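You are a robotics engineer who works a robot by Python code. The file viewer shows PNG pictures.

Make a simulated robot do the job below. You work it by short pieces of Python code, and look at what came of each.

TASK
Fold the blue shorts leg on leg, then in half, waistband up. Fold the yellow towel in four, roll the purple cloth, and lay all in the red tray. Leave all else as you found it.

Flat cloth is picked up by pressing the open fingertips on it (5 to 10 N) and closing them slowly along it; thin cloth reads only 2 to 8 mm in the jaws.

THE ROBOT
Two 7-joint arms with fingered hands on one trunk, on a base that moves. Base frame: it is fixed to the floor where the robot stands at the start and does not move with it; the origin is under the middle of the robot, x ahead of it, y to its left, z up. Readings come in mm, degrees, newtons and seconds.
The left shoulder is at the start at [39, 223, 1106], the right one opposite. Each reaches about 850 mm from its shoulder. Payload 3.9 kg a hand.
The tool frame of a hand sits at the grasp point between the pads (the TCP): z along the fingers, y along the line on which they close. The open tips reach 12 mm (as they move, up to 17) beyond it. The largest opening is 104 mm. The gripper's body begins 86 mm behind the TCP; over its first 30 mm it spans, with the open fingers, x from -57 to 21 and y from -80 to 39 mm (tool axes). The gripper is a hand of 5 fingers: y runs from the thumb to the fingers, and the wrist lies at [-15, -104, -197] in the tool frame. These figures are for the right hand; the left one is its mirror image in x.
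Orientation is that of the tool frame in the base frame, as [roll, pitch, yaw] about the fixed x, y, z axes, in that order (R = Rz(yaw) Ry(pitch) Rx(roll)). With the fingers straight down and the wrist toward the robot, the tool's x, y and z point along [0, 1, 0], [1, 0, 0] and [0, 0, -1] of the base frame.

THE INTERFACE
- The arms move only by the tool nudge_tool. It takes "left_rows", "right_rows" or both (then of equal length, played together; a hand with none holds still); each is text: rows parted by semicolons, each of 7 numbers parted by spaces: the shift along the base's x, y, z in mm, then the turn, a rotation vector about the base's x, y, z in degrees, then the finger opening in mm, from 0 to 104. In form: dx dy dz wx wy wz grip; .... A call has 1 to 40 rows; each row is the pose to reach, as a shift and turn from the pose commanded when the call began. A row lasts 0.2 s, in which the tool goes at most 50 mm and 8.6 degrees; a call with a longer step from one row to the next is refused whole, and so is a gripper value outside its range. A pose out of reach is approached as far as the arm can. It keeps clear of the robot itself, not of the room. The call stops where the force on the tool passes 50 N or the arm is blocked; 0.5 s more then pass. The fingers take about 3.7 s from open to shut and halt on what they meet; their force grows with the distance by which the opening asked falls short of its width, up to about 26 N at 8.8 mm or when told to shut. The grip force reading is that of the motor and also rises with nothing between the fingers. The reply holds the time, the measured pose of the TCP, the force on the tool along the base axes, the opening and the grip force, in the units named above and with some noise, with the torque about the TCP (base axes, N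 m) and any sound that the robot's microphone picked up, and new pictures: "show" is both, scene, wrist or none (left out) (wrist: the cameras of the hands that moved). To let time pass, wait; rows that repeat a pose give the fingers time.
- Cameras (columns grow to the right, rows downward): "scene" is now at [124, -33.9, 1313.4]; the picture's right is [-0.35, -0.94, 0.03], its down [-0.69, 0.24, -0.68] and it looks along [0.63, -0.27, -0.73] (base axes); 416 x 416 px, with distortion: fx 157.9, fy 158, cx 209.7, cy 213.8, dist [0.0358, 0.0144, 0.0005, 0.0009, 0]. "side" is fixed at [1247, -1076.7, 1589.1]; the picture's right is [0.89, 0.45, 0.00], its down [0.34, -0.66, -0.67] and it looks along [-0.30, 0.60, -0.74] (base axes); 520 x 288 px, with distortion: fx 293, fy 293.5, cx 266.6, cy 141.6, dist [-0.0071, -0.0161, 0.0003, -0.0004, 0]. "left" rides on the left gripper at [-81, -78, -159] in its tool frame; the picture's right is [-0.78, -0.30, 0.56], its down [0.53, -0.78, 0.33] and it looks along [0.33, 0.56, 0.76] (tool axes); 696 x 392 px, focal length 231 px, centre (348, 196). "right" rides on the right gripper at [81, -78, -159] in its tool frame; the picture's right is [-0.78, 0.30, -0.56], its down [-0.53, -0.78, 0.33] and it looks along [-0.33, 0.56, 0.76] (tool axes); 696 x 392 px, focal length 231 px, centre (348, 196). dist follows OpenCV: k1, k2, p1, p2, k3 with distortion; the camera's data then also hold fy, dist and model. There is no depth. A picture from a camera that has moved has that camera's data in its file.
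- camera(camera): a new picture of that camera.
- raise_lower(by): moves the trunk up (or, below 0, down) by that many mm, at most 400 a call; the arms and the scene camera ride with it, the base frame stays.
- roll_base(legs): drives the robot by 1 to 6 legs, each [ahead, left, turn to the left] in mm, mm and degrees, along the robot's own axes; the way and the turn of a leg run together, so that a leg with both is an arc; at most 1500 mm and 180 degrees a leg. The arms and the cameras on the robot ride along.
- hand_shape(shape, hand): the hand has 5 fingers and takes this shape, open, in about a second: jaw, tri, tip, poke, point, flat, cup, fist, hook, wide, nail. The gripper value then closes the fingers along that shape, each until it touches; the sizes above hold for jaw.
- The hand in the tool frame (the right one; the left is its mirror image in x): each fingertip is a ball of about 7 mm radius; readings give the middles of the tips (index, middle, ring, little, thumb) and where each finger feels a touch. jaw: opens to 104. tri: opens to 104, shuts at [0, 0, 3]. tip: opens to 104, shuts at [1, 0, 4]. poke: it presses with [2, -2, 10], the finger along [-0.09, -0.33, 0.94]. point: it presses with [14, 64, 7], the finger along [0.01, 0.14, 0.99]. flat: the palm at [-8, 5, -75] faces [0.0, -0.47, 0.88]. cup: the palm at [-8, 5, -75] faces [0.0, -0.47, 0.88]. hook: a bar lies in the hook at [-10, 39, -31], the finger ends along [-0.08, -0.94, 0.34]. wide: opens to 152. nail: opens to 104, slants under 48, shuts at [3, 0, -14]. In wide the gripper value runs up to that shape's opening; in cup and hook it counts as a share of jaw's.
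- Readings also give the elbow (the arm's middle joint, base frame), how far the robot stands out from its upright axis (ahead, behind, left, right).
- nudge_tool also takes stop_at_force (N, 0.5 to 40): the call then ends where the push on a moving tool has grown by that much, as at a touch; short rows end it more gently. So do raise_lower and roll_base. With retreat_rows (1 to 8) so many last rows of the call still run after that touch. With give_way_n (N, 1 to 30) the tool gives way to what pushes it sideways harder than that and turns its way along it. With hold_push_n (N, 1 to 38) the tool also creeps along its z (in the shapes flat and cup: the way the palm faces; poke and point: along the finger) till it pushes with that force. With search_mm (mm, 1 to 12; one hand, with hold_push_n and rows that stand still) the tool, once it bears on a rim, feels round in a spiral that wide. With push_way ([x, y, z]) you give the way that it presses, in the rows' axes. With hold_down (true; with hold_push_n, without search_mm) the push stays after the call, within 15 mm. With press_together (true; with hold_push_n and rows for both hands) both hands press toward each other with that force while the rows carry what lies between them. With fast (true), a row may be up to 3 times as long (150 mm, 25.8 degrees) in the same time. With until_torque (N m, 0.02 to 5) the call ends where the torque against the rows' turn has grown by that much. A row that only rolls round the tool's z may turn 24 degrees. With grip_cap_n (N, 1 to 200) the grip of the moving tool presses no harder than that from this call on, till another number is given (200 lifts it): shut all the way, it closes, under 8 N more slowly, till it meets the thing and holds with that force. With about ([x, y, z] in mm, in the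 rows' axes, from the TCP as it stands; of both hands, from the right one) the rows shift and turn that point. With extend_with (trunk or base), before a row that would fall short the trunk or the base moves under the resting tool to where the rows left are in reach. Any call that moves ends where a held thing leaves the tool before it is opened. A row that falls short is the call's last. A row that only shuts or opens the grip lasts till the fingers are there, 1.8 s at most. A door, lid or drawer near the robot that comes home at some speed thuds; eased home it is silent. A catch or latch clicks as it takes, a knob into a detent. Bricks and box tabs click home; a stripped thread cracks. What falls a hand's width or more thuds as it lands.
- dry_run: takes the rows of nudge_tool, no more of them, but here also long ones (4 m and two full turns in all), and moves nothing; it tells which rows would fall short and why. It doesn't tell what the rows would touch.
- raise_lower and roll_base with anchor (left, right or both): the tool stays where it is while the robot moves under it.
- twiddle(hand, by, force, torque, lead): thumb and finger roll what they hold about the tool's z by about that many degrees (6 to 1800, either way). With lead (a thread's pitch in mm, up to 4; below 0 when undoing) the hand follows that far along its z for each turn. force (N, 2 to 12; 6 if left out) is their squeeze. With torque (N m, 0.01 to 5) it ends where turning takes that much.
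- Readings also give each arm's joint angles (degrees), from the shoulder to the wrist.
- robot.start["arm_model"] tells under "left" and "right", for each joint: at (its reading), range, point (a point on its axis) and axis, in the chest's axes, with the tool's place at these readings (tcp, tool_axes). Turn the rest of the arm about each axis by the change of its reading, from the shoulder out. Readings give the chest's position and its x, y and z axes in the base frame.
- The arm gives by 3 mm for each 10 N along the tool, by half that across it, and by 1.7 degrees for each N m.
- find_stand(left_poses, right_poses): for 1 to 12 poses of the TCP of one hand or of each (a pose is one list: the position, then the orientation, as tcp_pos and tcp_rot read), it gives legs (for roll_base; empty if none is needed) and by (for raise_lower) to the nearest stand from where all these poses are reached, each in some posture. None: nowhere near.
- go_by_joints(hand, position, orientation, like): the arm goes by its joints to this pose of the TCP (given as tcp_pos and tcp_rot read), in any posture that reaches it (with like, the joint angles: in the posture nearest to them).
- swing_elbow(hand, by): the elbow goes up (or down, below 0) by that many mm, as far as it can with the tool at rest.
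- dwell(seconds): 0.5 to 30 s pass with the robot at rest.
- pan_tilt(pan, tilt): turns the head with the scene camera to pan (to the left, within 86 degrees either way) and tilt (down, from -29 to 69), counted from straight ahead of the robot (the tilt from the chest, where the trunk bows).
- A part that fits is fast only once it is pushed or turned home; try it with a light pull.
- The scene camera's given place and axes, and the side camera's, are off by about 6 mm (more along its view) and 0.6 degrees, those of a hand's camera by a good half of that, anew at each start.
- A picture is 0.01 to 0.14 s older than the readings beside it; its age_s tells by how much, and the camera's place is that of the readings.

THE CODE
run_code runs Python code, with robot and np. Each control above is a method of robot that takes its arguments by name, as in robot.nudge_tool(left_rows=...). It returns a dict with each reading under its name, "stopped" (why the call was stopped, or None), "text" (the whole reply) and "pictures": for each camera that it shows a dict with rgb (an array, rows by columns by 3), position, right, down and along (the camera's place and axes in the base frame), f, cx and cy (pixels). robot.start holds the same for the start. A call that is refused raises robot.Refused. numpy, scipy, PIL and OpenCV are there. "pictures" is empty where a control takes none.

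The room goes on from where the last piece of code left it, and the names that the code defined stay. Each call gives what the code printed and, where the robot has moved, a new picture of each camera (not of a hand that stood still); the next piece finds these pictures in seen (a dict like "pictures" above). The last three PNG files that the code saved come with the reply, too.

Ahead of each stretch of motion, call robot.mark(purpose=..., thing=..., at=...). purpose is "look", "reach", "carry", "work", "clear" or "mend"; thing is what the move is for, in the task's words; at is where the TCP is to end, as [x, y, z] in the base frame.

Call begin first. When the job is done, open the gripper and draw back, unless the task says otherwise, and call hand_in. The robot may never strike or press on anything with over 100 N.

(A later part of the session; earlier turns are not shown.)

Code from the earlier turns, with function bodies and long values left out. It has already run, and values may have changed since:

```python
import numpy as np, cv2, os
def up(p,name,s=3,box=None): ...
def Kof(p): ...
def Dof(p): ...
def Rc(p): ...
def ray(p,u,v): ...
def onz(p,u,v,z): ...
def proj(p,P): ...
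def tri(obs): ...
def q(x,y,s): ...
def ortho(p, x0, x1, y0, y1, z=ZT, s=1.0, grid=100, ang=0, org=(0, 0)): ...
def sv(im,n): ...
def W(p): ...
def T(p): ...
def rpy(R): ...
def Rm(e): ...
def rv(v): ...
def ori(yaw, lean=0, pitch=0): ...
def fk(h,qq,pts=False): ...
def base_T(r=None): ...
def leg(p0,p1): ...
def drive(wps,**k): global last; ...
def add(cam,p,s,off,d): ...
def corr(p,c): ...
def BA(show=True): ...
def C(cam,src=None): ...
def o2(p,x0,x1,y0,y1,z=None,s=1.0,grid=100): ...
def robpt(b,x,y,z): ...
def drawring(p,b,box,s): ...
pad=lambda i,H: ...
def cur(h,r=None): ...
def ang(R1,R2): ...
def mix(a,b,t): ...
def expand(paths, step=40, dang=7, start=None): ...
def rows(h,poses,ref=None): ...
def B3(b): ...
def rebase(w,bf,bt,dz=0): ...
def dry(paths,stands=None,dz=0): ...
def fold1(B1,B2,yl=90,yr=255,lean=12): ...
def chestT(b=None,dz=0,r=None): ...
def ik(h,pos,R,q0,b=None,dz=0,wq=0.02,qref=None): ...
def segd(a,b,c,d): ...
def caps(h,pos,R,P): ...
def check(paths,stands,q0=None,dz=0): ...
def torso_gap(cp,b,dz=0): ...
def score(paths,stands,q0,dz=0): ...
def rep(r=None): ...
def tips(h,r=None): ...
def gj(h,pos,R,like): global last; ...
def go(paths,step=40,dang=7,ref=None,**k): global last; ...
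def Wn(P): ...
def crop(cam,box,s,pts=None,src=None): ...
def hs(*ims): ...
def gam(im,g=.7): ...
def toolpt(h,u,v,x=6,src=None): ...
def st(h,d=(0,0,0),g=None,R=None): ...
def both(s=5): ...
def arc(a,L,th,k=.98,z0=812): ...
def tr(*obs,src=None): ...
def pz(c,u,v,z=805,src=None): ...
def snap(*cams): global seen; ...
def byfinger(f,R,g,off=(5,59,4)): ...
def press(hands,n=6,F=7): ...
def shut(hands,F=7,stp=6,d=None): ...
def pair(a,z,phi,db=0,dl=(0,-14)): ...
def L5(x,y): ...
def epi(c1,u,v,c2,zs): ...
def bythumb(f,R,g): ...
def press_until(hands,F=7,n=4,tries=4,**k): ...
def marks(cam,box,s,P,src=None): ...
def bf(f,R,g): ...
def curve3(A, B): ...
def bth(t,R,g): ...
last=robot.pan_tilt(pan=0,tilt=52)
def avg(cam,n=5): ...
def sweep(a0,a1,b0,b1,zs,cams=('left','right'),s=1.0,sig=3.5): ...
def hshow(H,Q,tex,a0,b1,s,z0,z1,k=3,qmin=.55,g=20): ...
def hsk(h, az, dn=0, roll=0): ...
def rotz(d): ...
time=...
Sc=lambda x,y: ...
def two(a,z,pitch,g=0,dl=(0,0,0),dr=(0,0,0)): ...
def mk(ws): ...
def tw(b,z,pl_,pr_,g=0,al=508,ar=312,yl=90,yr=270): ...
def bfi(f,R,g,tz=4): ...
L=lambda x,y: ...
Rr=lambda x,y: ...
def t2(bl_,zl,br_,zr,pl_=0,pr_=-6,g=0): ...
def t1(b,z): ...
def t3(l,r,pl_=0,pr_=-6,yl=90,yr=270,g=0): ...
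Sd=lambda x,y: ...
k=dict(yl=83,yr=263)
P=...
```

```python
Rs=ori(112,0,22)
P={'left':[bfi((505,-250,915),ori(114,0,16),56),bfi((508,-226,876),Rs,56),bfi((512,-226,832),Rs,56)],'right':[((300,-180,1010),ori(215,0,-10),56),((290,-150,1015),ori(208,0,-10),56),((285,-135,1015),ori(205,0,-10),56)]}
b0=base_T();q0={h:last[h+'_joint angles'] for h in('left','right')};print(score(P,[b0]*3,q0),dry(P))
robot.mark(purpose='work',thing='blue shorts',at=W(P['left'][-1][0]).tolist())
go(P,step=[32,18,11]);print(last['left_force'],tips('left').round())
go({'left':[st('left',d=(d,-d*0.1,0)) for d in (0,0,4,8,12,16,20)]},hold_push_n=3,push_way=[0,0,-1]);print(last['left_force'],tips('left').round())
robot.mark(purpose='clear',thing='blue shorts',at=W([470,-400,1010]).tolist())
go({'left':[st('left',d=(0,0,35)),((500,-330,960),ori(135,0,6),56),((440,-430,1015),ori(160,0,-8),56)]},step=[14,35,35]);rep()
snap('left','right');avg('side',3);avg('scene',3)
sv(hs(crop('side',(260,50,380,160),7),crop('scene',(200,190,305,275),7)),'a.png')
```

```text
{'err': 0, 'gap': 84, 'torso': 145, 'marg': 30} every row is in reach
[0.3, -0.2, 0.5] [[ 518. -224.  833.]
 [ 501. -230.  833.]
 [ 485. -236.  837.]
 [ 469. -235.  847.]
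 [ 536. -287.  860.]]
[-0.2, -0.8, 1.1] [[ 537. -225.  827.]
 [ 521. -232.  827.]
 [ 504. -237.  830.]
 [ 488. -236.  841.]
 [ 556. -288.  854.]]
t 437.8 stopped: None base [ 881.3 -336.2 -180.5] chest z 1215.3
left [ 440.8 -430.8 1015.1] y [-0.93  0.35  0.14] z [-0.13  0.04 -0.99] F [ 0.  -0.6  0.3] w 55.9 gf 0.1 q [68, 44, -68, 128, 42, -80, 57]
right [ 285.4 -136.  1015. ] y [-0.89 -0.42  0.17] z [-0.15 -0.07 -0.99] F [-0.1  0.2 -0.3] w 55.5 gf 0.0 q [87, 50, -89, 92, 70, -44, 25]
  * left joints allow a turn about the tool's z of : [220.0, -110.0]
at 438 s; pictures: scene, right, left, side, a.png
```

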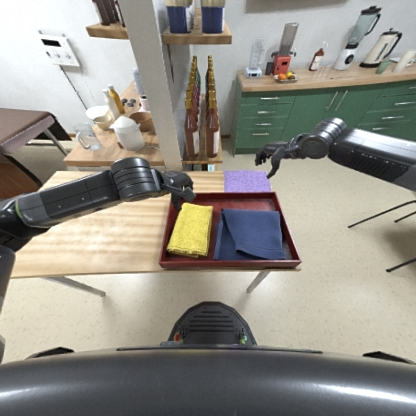

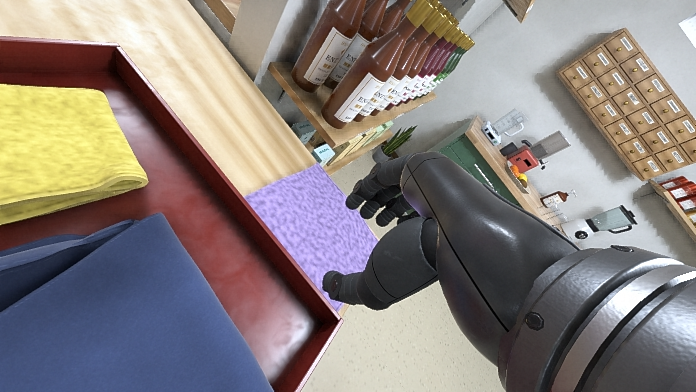

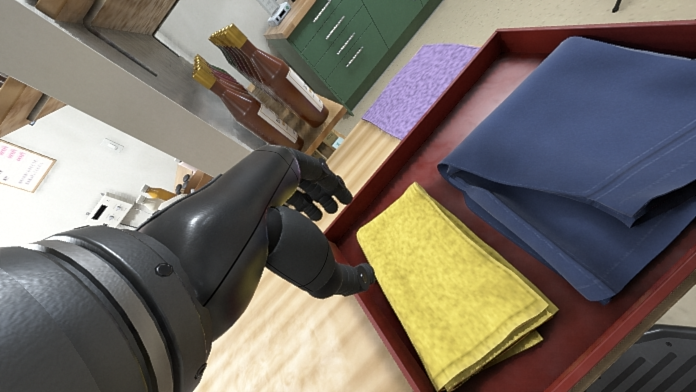

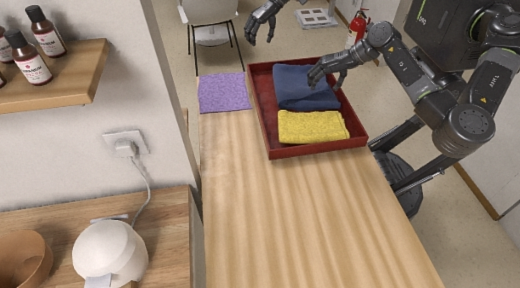

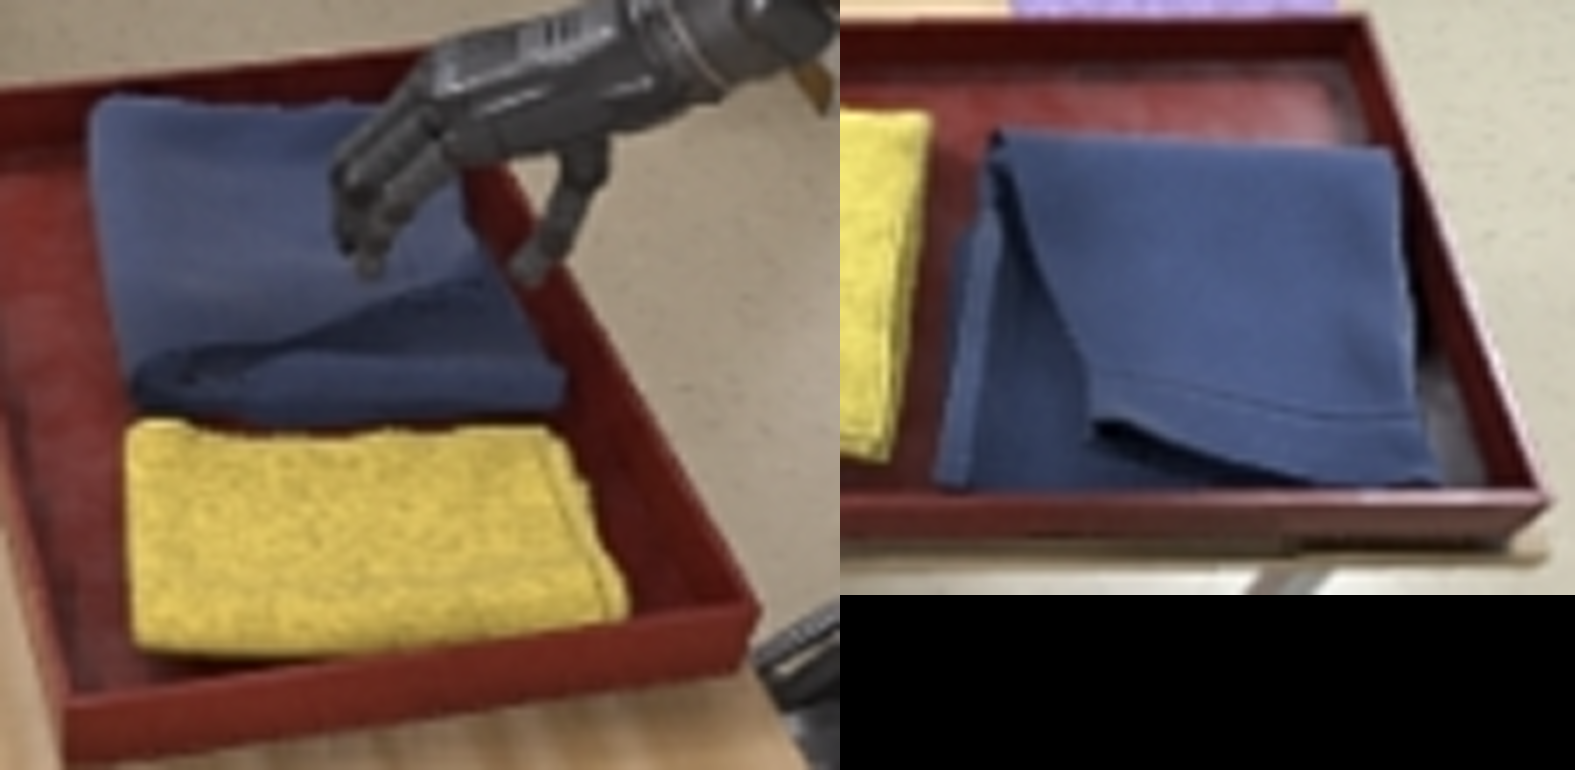

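```python
q0={h:last[h+'_joint angles'] for h in('left','right')}
def pr2(b,z,p,g=0,psi=20,al=188,ar=58): return ((np.array([al,b,z],float),ori(270-psi,0,p),g),(np.array([ar,b,z],float),ori(270+psi,0,p),g))
PP=mk([pr2(-255,900,0),pr2(-255,811,4),pr2(-230,850,-15),pr2(-190,825,-40),pr2(-120,850,-45),pr2(-30,850,-45)])
for bb in (400,430,460):
    print(bb,score(PP,[np.array([123,bb,270.])]*6,q0))
check(PP,[np.array([123,430,270.])]*6,q0)
# swept way
wps=[base_T(),np.array([900,60,195.]),np.array([640,430,240.]),np.array([123,430,270.])]
def arcpts(p,w,n=8):
    l=leg(p,w);th=np.radians(l[2]);out=[]
    for t in np.linspace(0,1,n):
        a=th*t
        V=np.array([[np.sin(a),-(1-np.cos(a))],[1-np.cos(a),np.sin(a)]])/th if abs(th)>1e-6 else np.eye(2)*t
        d=V@np.array(l[:2]);h=np.radians(p[2]);out.append([p[0]+d[0]*np.cos(h)-d[1]*np.sin(h),p[1]+d[0]*np.sin(h)+d[1]*np.cos(h),p[2]+np.degrees(a)])
    return np.array(out)
for p,w in zip(wps,wps[1:]):
    A=arcpts(p,w);print(leg(p,w));
    for x in A:
        dt=np.hypot(max(x[0]-610,0),max(x[1],0));print('  ',x.round(),'table',round(dt),'foot',round(np.hypot(x[0]-515,x[1]+38)))
```

```text
400 {'err': 0, 'gap': -21, 'torso': 31, 'marg': 30}
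430 {'err': 2, 'gap': -21, 'torso': 33, 'marg': 6}
460 {'err': 42, 'gap': -21, 'torso': 40, 'marg': 3}
0  l e0 q[71, 8, -67, 44, 54, -53, 15] elb[381, 105, 1111] r e0 q[80, 12, -91, 46, 72, -45, 21] elb[-144, 94, 1152] gap -13
1  l e2 q[70, -8, -61, 8, 60, -40, -8] elb[290, 110, 1110] r e0 q[71, -4, -84, 13, 80, -40, -4] elb[-55, 105, 1109] gap -21
2  l e0 q[50, 14, -51, 65, 26, -43, 22] elb[416, 164, 1014] r e0 q[57, 20, -67, 66, 31, -38, 34] elb[-191, 147, 1048] gap 13
3  l e0 q[23, 9, -29, 76, 1, -15, 18] elb[393, 277, 920] r e0 q[24, 13, -32, 77, -6, -15, 29] elb[-159, 271, 926] gap 45
4  l e0 q[9, 10, -24, 94, -4, -16, 16] elb[397, 352, 896] r e0 q[10, 14, -27, 95, -12, -16, 28] elb[-164, 346, 902] gap 48
5  l e0 q[-7, 10, -23, 110, -9, -17, 15] elb[398, 441, 891] r e0 q[-6, 14, -24, 110, -17, -17, 27] elb[-167, 435, 896] gap 48
[-68.7, -391.8, 15.5]
   [ 881. -336. -180.] table 271 foot 472
   [ 891. -280. -178.] table 281 foot 447
   [ 898. -224. -176.] table 288 foot 425
   [ 902. -167. -174.] table 292 foot 408
   [ 905. -110. -172.] table 295 foot 397
   [ 906.  -54. -169.] table 296 foot 391
   [ 904.    3. -167.] table 294 foot 391
   [ 900.   60. -165.] table 296 foot 397
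[-19.5, -463.6, 45.0]
   [900.  60. 195.] table 296 foot 397
   [882. 124. 201.] table 299 foot 401
   [857. 185. 208.] table 309 foot 408
   [825. 243. 214.] table 325 foot 419
   [787. 297. 221.] table 346 foot 432
   [743. 347. 227.] table 372 foot 448
   [694. 391. 234.] table 400 foot 465
   [640. 430. 240.] table 431 foot 484
[135.4, -505.1, 30.0]
   [640. 430. 240.] table 431 foot 484
   [567. 447. 244.] table 447 foot 487
   [493. 458. 249.] table 458 foot 496
   [419. 463. 253.] table 463 foot 510
   [344. 463. 257.] table 463 foot 530
   [270. 458. 261.] table 458 foot 553
   [196. 447. 266.] table 447 foot 580
   [123. 430. 270.] table 430 foot 610
at 438 s; pictures: none, as the robot has not moved
```

```python
robot.mark(purpose='reach',thing='purple cloth',at=W([55,-255,811]).tolist())
P={'left':[((420,-421,1005),ori(158,0,-8),50)],'right':[((420,-251,1005),ori(202,0,-8),50)]}
print(score(P,[base_T()],q0),dry(P));go(P,step=35)
drive([[900,60,195],[640,420,240],[123,398,270]]);rep()
snap('left','right','side','scene')
sv(hs(*[gam(o2(C(c),-10,270,-300,20,z=804,s=2.2,grid=50),0.9) for c in ('left','right')]),'a.png')
```

```text
{'err': 0, 'gap': 50, 'torso': 183, 'marg': 22} every row is in reach
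[[-68.7, -391.8, 15.5], [-13.2, -455.5, 45.0], [156.8, -499.4, 30.0]] None [120.1 378.2 -88.9]
t 447.8 stopped: None base [120.1 378.2 -88.9] chest z 1215.2
left [ 213.8  -79.1 1005.1] y [-0.35 -0.93  0.14] z [-0.05 -0.13 -0.99] F [0.5 0.4 0.2] w 50.3 gf 0.0 q [68, 42, -69, 123, 42, -76, 55]
right [  43.3  -82.8 1005.3] y [ 0.39 -0.91  0.14] z [ 0.05 -0.13 -0.99] F [ 0.2  0.1 -0.2] w 50.7 gf 0.0 q [85, 45, -89, 123, 45, -66, 64]
at 448 s; pictures: scene, right, left, side, a.png
```

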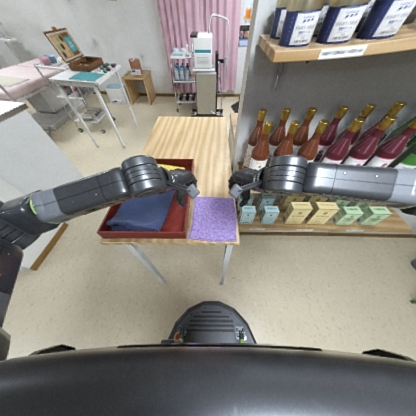

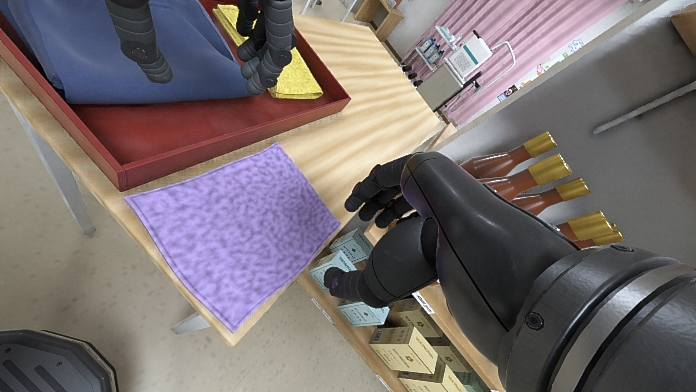

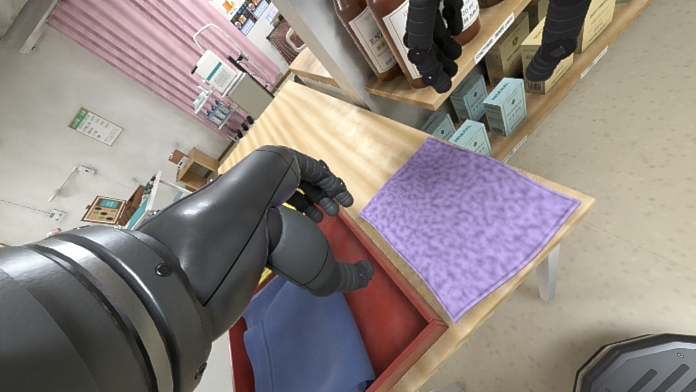

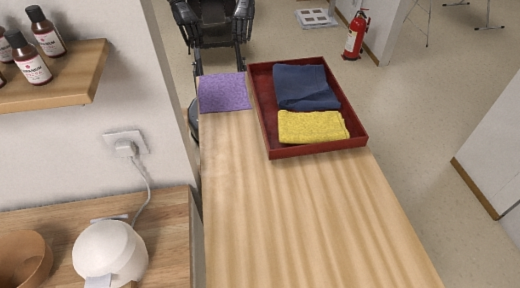

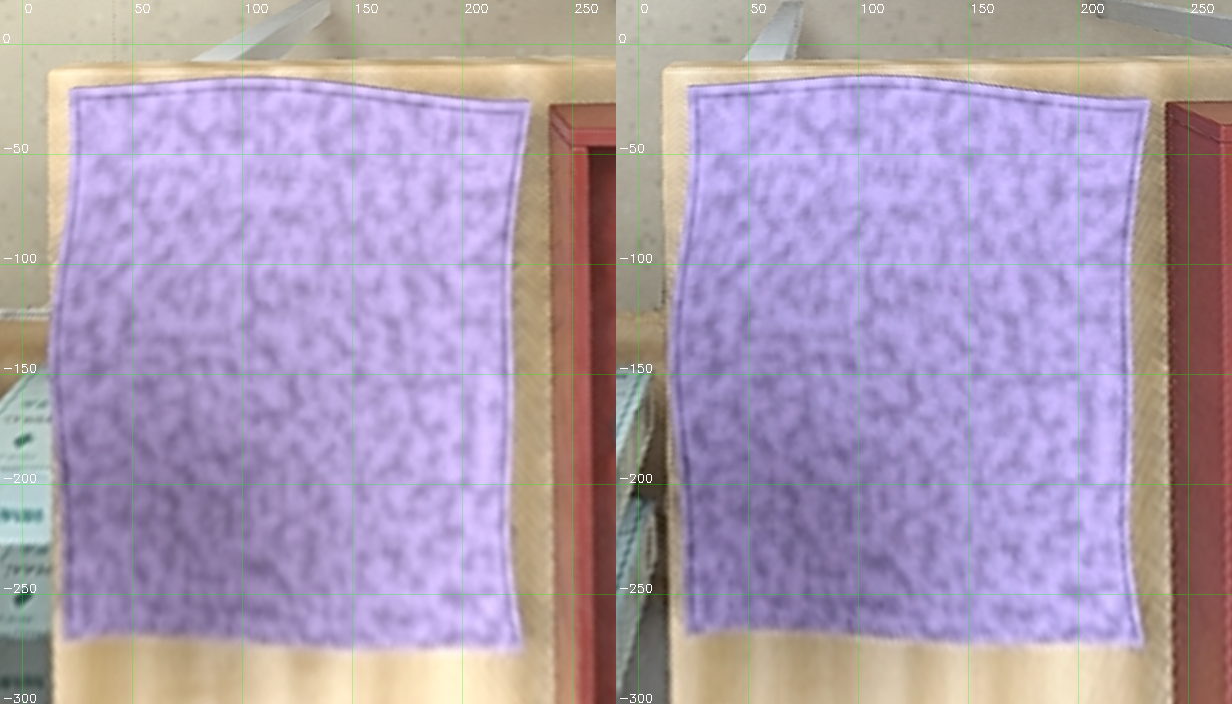

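```python
avg('left',2);avg('scene',3)
sv(hs(crop('left',(330,0,560,170),3.5),crop('scene',(205,90,315,250),4.5)),'a.png')
sv(hs(gam(crop('right',(100,170,260,345),5),.8),gam(crop('left',(420,180,600,335),5),.8)),'b.png')
print(tr(('left',435,104),('scene',239.5,183)), tr(('left',435,104),('side',188,110)))
```

```text
(array([  11.3, -224.3,  917.4]), [18.7, 18.7]) (array([ -20.1, -274.7,  842.2]), [4.9, 4.9])
at 448 s; pictures: a.png, b.png
```

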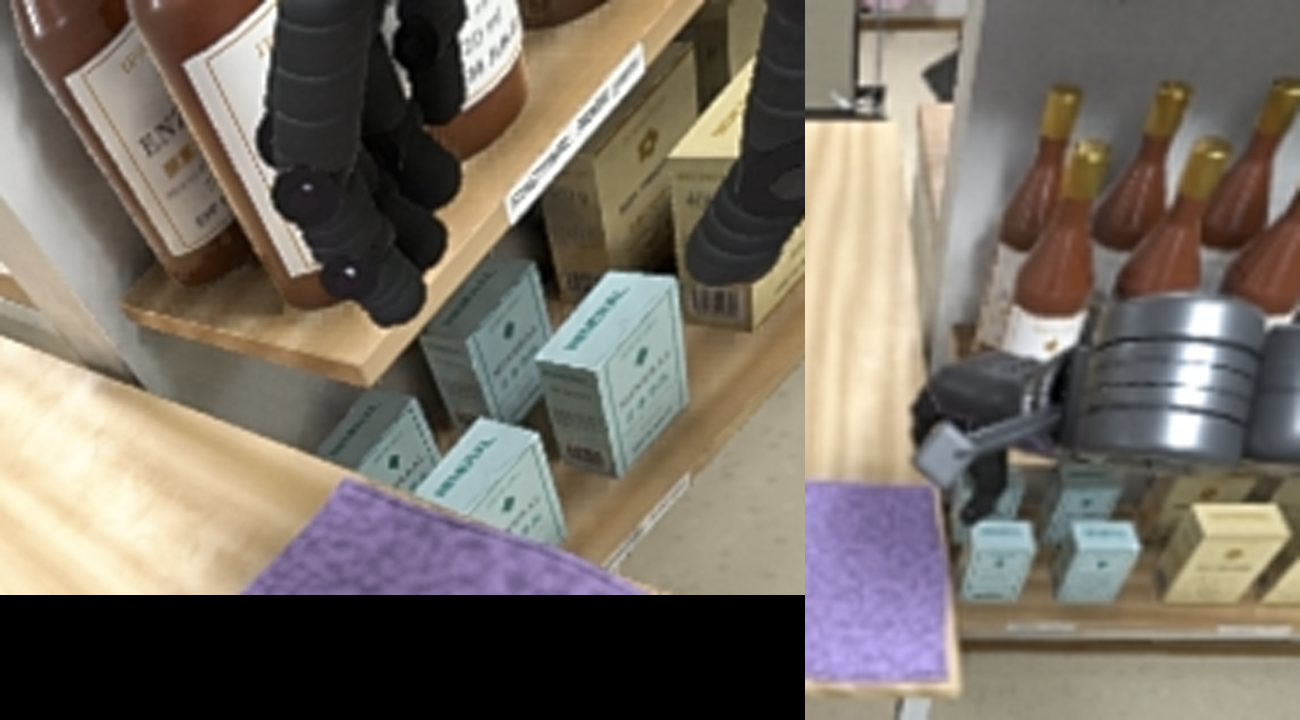

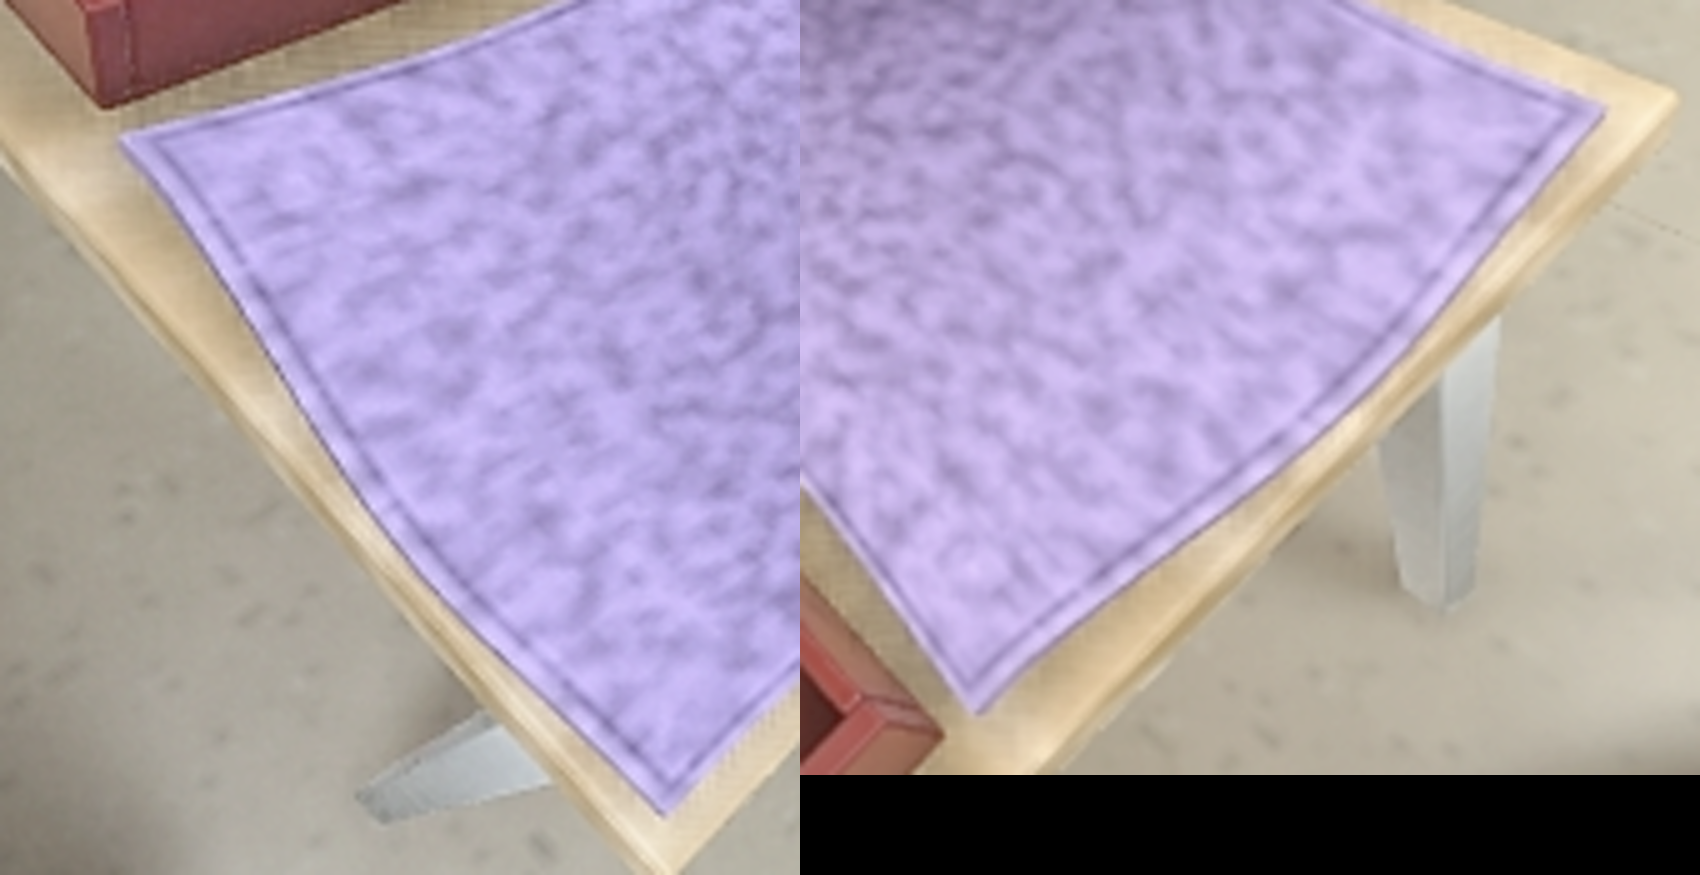

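```python
YL,YR=253,302
def pp(bl_,br_,z,p,g=0,al=180,ar=46): return ((np.array([al,bl_,z],float),ori(YL,0,p),g),(np.array([ar,br_,z],float),ori(YR,0,p),g))
P=mk([pp(-215,-212,930,-4,38,al=190,ar=44),pp(-266,-264,850,3,30),pp(-267,-265,824,4,30)])
b0=base_T();q0={h:last[h+'_joint angles'] for h in('left','right')};print(score(P,[b0]*3,q0),dry(P))
go(P,step=[32,22,10]);rep();print(tips('left').round(),tips('right').round())
snap('left','right','side','scene')
sv(hs(*[gam(o2(C(c),-10,270,-330,-180,z=804,s=2.8,grid=50),0.9) for c in ('left','right')]),'a.png')
```

```text
{'err': 0, 'gap': 1, 'torso': 189, 'marg': 31} every row is in reach
t 451.0 stopped: None base [119.9 378.2 -88.9] chest z 1216.3
left [ 178.3 -268.1  823.3] y [-0.3  -0.95 -0.07] z [ 0.02  0.07 -1.  ] F [0.4 0.2 0.3] w 30.7 gf 0.1 q [66, 8, -73, 46, 51, -50, 23]
right [  44.5 -265.5  823.6] y [ 0.53 -0.84 -0.07] z [-0.04  0.06 -1.  ] F [0.3 0.2 0.3] w 31.1 gf 0.1 q [73, 16, -91, 48, 78, -41, 4]
  * left joints allow a turn about the tool's z of : [30.0, -50.0]
  * right joints allow a turn about the tool's z of : [80.0, -20.0]
[[ 166. -287.  818.]
 [ 183. -292.  818.]
 [ 199. -297.  822.]
 [ 212. -304.  834.]
 [ 185. -246.  822.]] [[  61. -281.  818.]
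 [  47. -290.  818.]
 [  32. -300.  822.]
 [  21. -310.  834.]
 [  32. -246.  822.]]
at 451 s; pictures: scene, right, left, side, a.png
```

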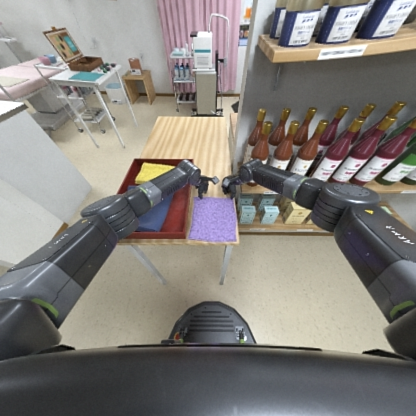

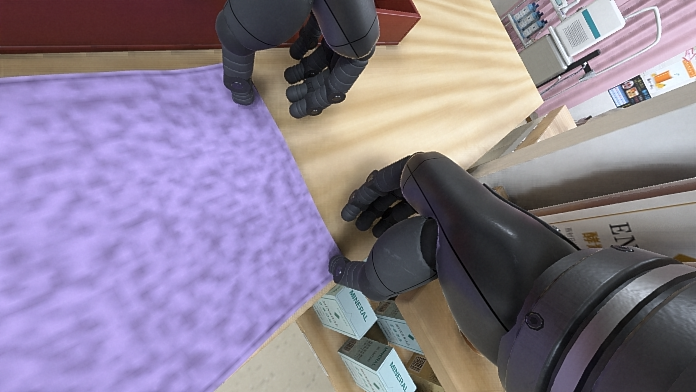

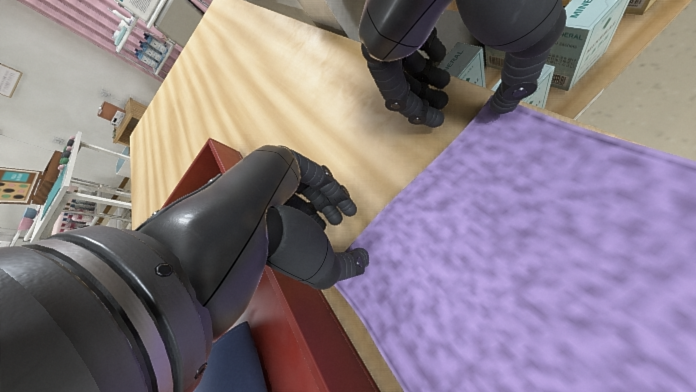

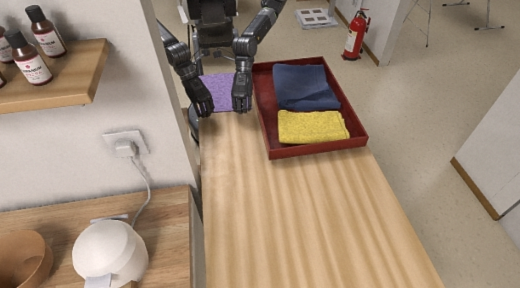

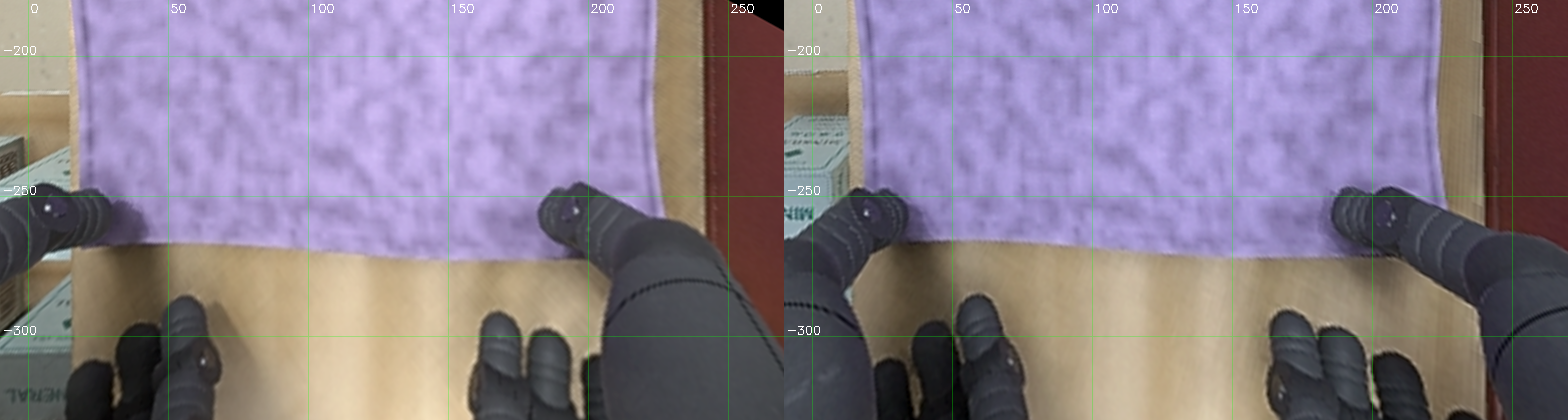

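```python
go(mk([pp(-265,-262,815,4,30,al=180,ar=49)]),step=9)
ok=press_until(['left','right'],6)
if ok: shut(['left','right'],6,6,d={'left':(3,14,0),'right':(-5,13,0)})
rep();print(tips('left').round(),tips('right').round())
snap('left','right','side')
sv(hs(gam(crop('left',(290,60,560,330),3),.6),gam(crop('right',(150,40,420,310),3),.6)),'a.png')
sv(crop('side',(185,70,265,125),12),'b.png')
```

```text
pressed [6.2, 6.3] [[179.4, -264.8, 813.2], [49.0, -261.9, 811.8]] [30.7, 31.1]
t 455.1 stopped: stopped in row 5 (right hand): the held thing left the tool; the commanded pose is now the measured one base [119.9 378.2 -88.9] chest z 1215.0
left [ 182.3 -255.7  811.3] y [-0.29 -0.96 -0.07] z [ 0.02  0.07 -1.  ] F [1.1 0.2 3.1] w 8.5 gf 26.3 q [64, 10, -74, 50, 48, -51, 27]
right [  46.5 -254.9  811.8] y [ 0.53 -0.85 -0.06] z [-0.03  0.05 -1.  ] F [ 0.6 -1.   4.1] w 2.6 gf 0.1 q [72, 17, -93, 52, 76, -39, 9]
  * left joints allow a turn about the tool's z of : [40.0, -60.0]
  * right joints allow a turn about the tool's z of : [80.0, -30.0]
  * stopped in row 5 (right hand) : the held thing left the tool; the commanded pose is now the measured one
[[ 173. -262.  808.]
 [ 191. -266.  810.]
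 [ 207. -271.  810.]
 [ 220. -279.  823.]
 [ 180. -260.  816.]] [[  58. -262.  807.]
 [  43. -268.  808.]
 [  26. -276.  812.]
 [  16. -286.  823.]
 [  44. -251.  809.]]
at 455 s; pictures: scene, right, left, side, a.png, b.png
```

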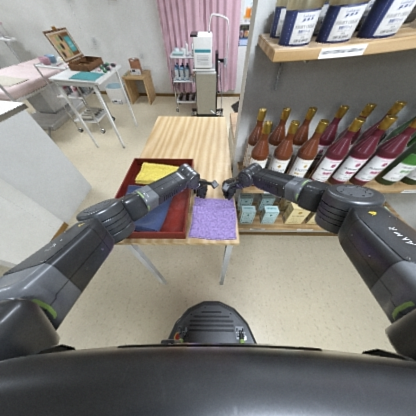

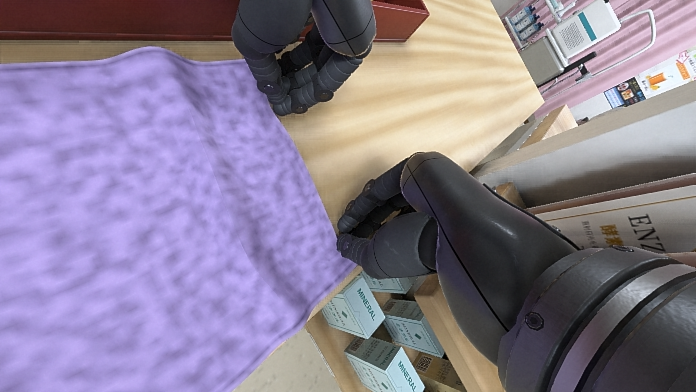

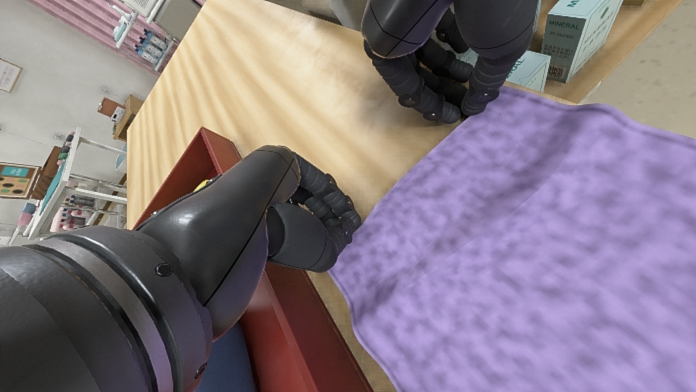

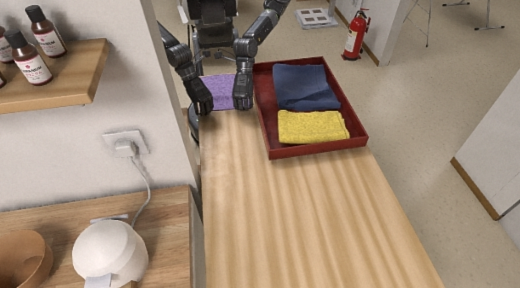

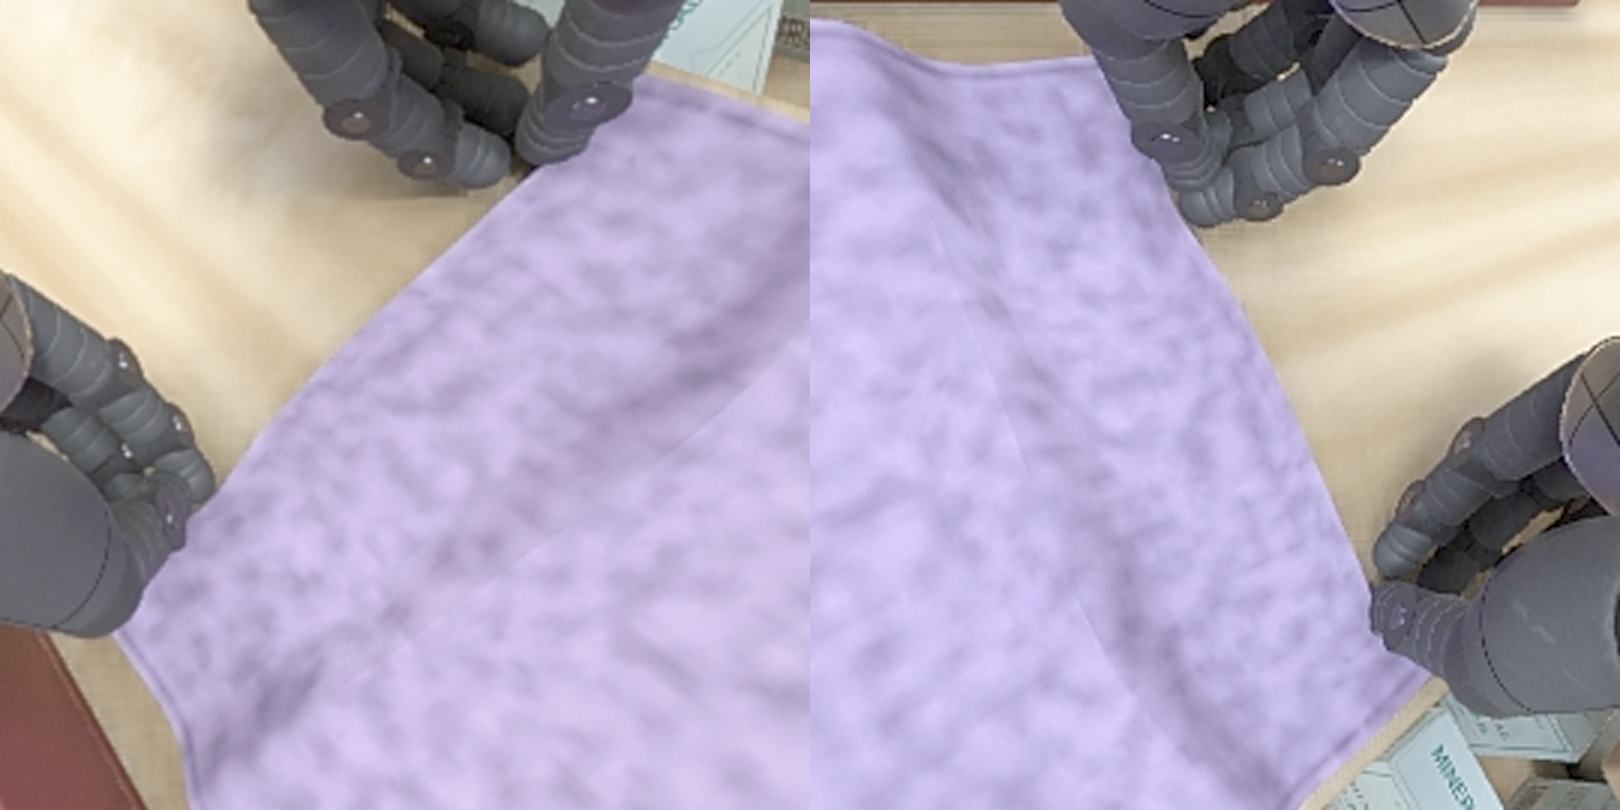

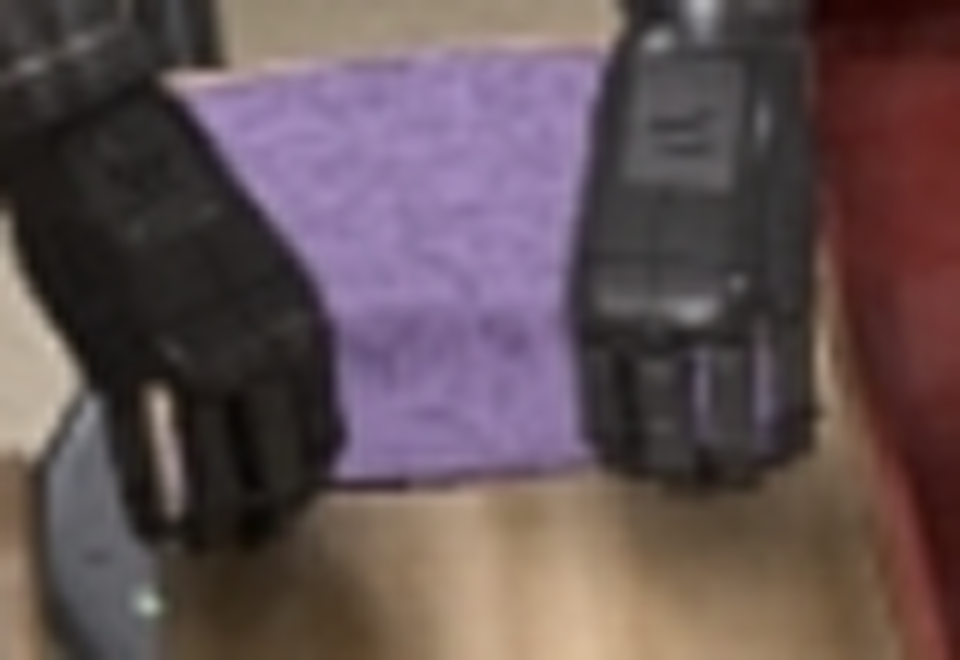

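```python
import inspect
snap('scene','side','left','right')
print(cur('left'),cur('right'))
print(tips('left'),tips('right'))
```

```text
(array([ 182.27436599, -255.66858529,  811.3       ]), array([[ 0.95782104, -0.28677714,  0.01837761],
       [-0.28736008, -0.9554543 ,  0.06731464],
       [-0.00174533, -0.06975637, -0.99756253]])) (array([  46.46686657, -254.94532808,  811.8       ]), array([[ 0.8480468 ,  0.52889873, -0.03290511],
       [ 0.52991846, -0.84661024,  0.0493714 ],
       [-0.00174533, -0.05930628, -0.99823831]]))
[[ 173.2 -262.3  808. ]
 [ 190.9 -265.7  809.7]
 [ 206.6 -271.   810.4]
 [ 220.5 -279.3  822.9]
 [ 179.9 -260.   815.6]] [[  57.6 -261.7  806.9]
 [  42.7 -268.4  807.6]
 [  26.4 -275.7  811.7]
 [  15.5 -285.7  823.2]
 [  43.6 -251.4  809.4]]
at 456 s; pictures: none, as the robot has not moved
```

```python
avg('side',5);avg('scene',4);avg('left',2);avg('right',2)
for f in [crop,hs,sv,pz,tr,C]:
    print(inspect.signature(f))
sv(hs(crop('left',(0,0,696,392),1.3),crop('right',(0,0,696,392),1.3)),'a.png')
sv(hs(o2(C('side'),-50,300,-350,30,800,2,50),o2(C('scene'),-50,300,-350,30,800,2,50)),'b.png')
sv(hs(crop('side',(0,0,520,288),2),crop('scene',(0,0,416,416),2)),'c.png')
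```

```text
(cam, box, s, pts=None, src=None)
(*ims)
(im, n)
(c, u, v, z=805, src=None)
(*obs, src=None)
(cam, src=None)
at 456 s; pictures: a.png, b.png, c.png
```

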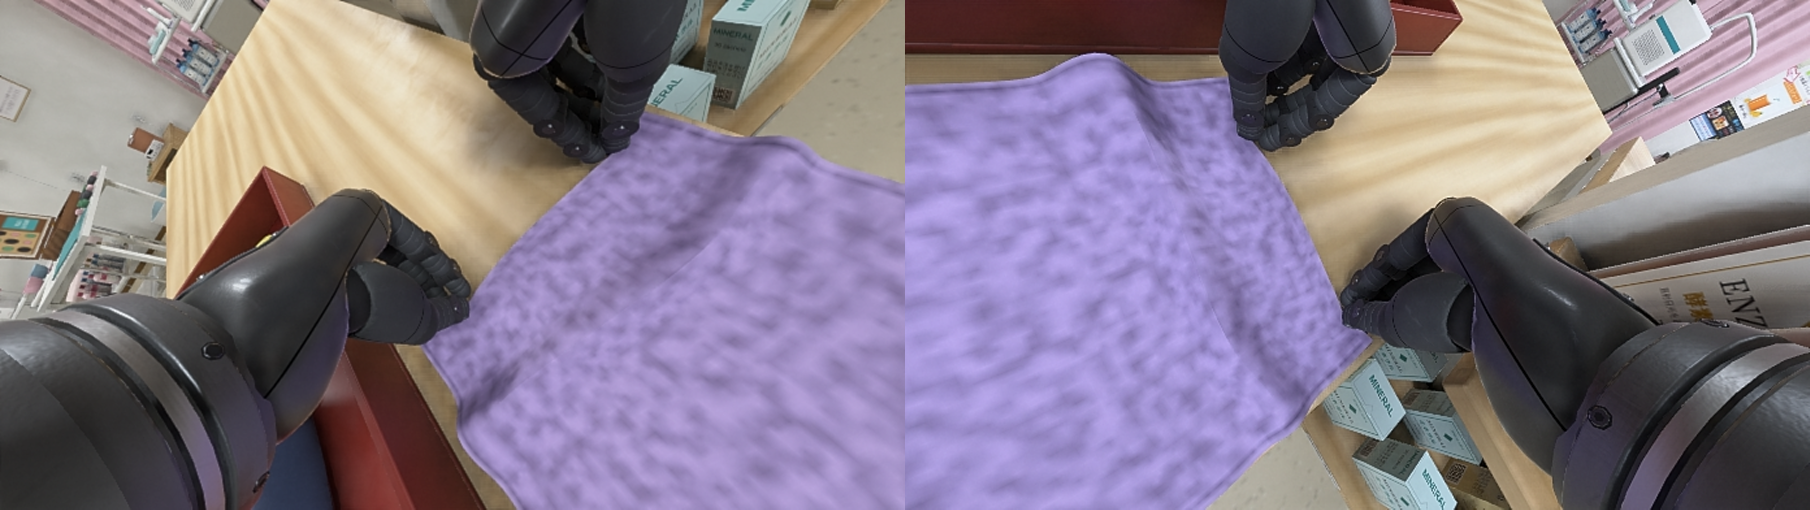

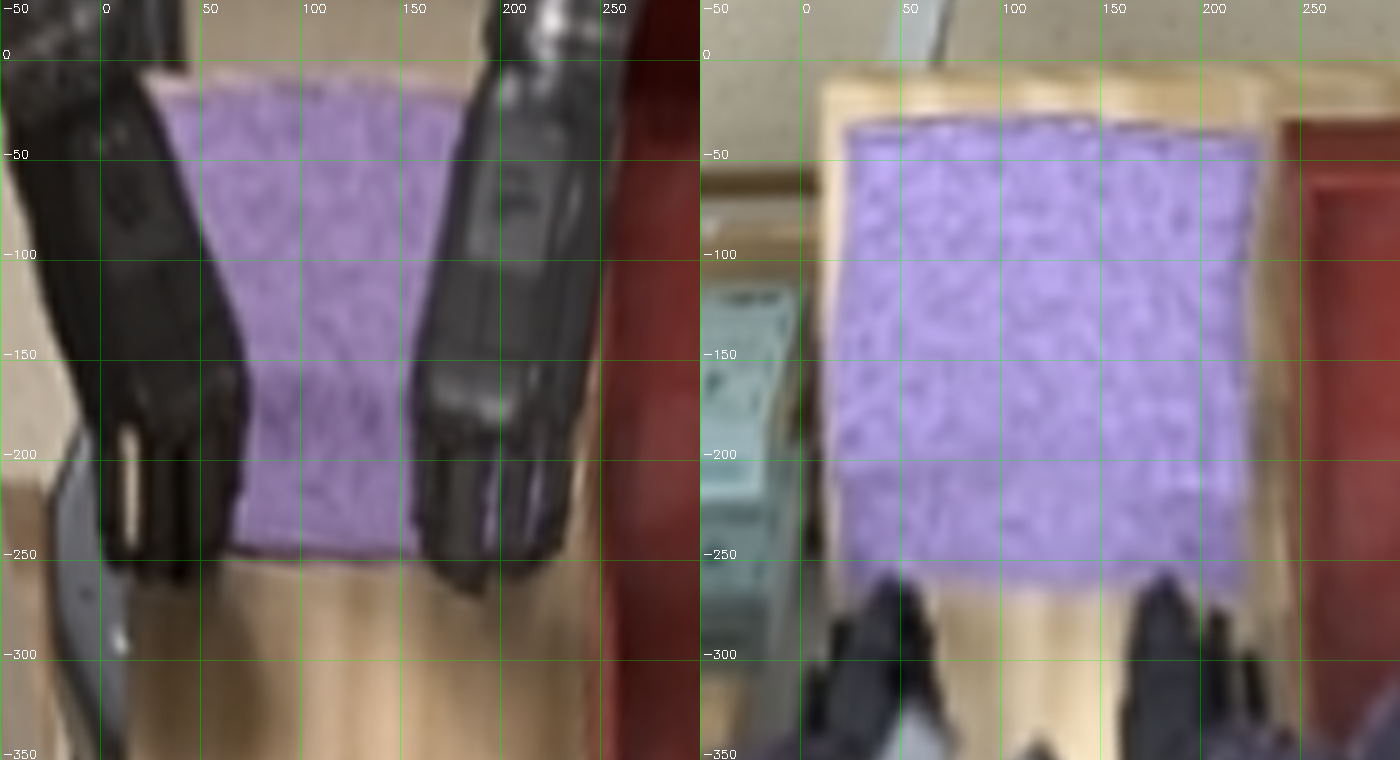

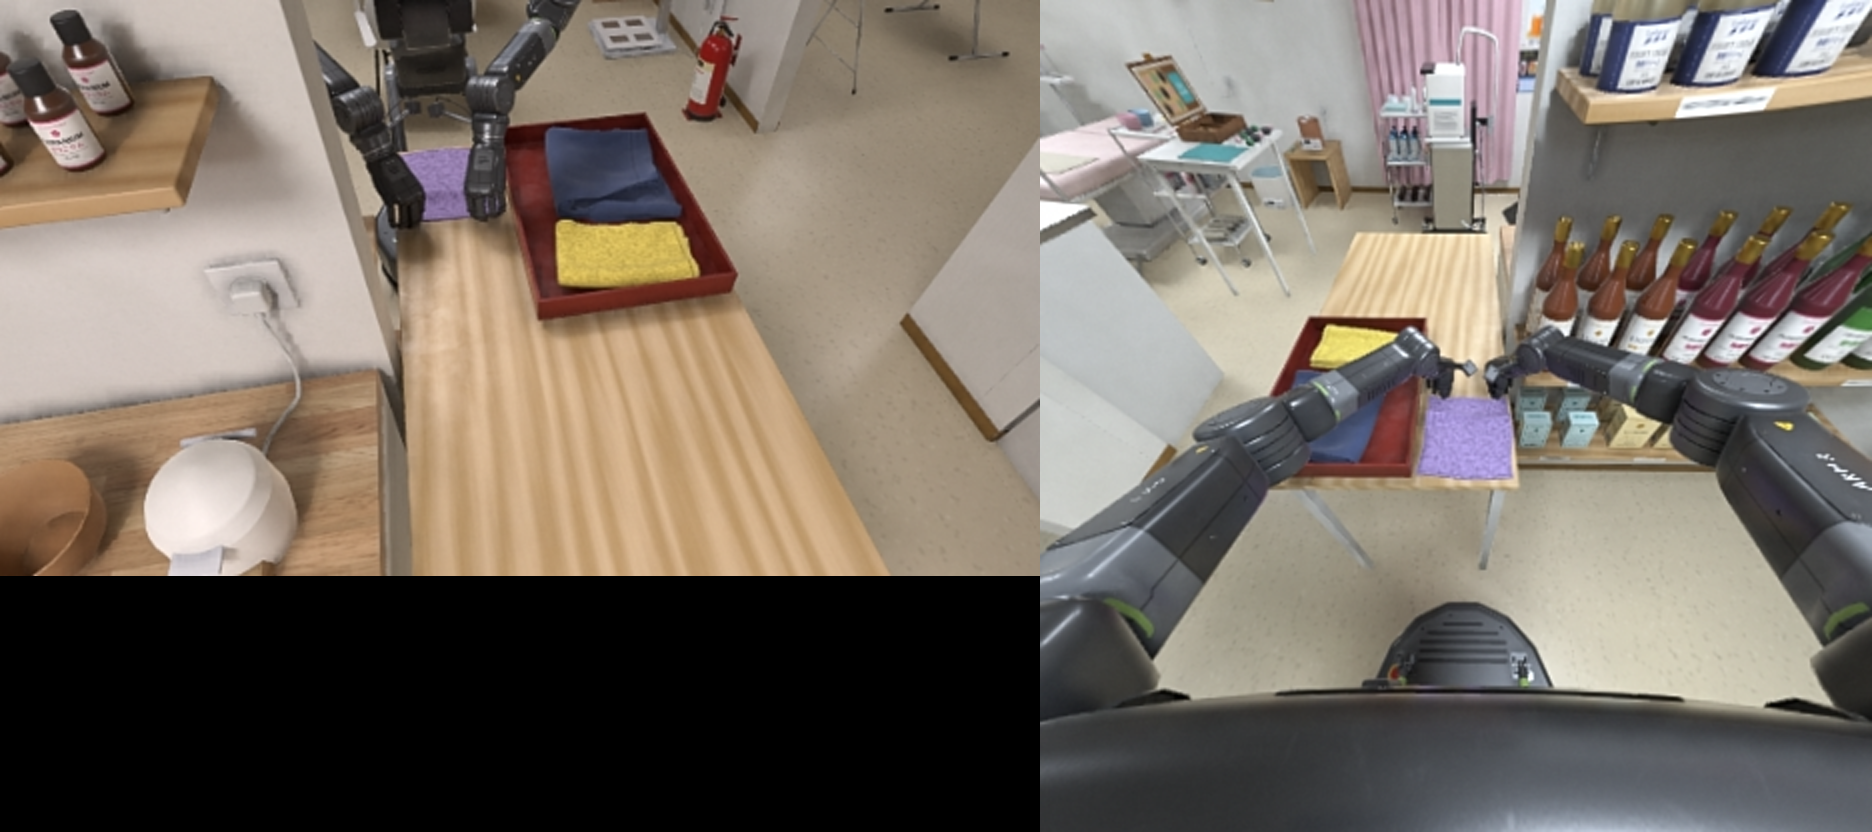

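```python
def pa(c,u,v,a):
    p1=np.array(pz(c,u,v,800));p2=np.array(pz(c,u,v,900));t=(a-p1[0])/(p2[0]-p1[0]);return (p1+t*(p2-p1)).round(1)
for u,v in [(1000,82),(1040,76),(1070,60),(1100,54),(1125,62),(1150,78),(1190,80),(1225,79)]:
    print('R sees left side edge',pa('right',(u-905)/1.3,v/1.3,223))
for u,v in [(645,113),(690,122),(730,135),(760,137),(790,140),(815,153),(850,168),(900,182)]:
    print('L sees right side edge',pa('left',u/1.3,v/1.3,20))
for u,v in [(425,347),(475,290),(510,245),(560,200),(600,165),(645,113)]:
    print('L far edge',np.round(pz('left',u/1.3,v/1.3,803),1))
for u,v in [(1260,145),(1290,195),(1315,250),(1340,300),(1368,342)]:
    print('R far edge',np.round(pz('right',(u-905)/1.3,v/1.3,803),1))
```

```text
R sees left side edge [ 223.  -155.   803.9]
R sees left side edge [ 223.  -169.2  806.9]
R sees left side edge [ 223.  -182.1  816.3]
R sees left side edge [ 223.  -194.2  820. ]
R sees left side edge [ 223.  -204.3  815. ]
R sees left side edge [ 223.  -215.9  803.3]
R sees left side edge [ 223.  -238.5  800.6]
R sees left side edge [ 223.  -261.6  800.2]
L sees right side edge [  20.  -255.   800.9]
L sees right side edge [  20.  -229.2  807.1]
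L sees right side edge [  20.  -210.1  807.9]
L sees right side edge [  20.  -198.8  813.6]
L sees right side edge [  20.  -189.   817.9]
L sees right side edge [  20.  -179.7  815.2]
L sees right side edge [  20.  -168.1  813.3]
L sees right side edge [  20.  -155.1  814.9]
L far edge [ 220.6 -256.4  803. ]
L far edge [ 166.6 -257.7  803. ]
L far edge [ 129. -261.  803.]
L far edge [  87.9 -256.3  803. ]
L far edge [  58.3 -252.5  803. ]
L far edge [  21.2 -253.9  803. ]
R far edge [ 171.  -258.7  803. ]
R far edge [ 132.6 -260.1  803. ]
R far edge [  92.2 -256.3  803. ]
R far edge [  55.2 -254.4  803. ]
R far edge [  21.4 -257.5  803. ]
at 456 s; pictures: none, as the robot has not moved
```

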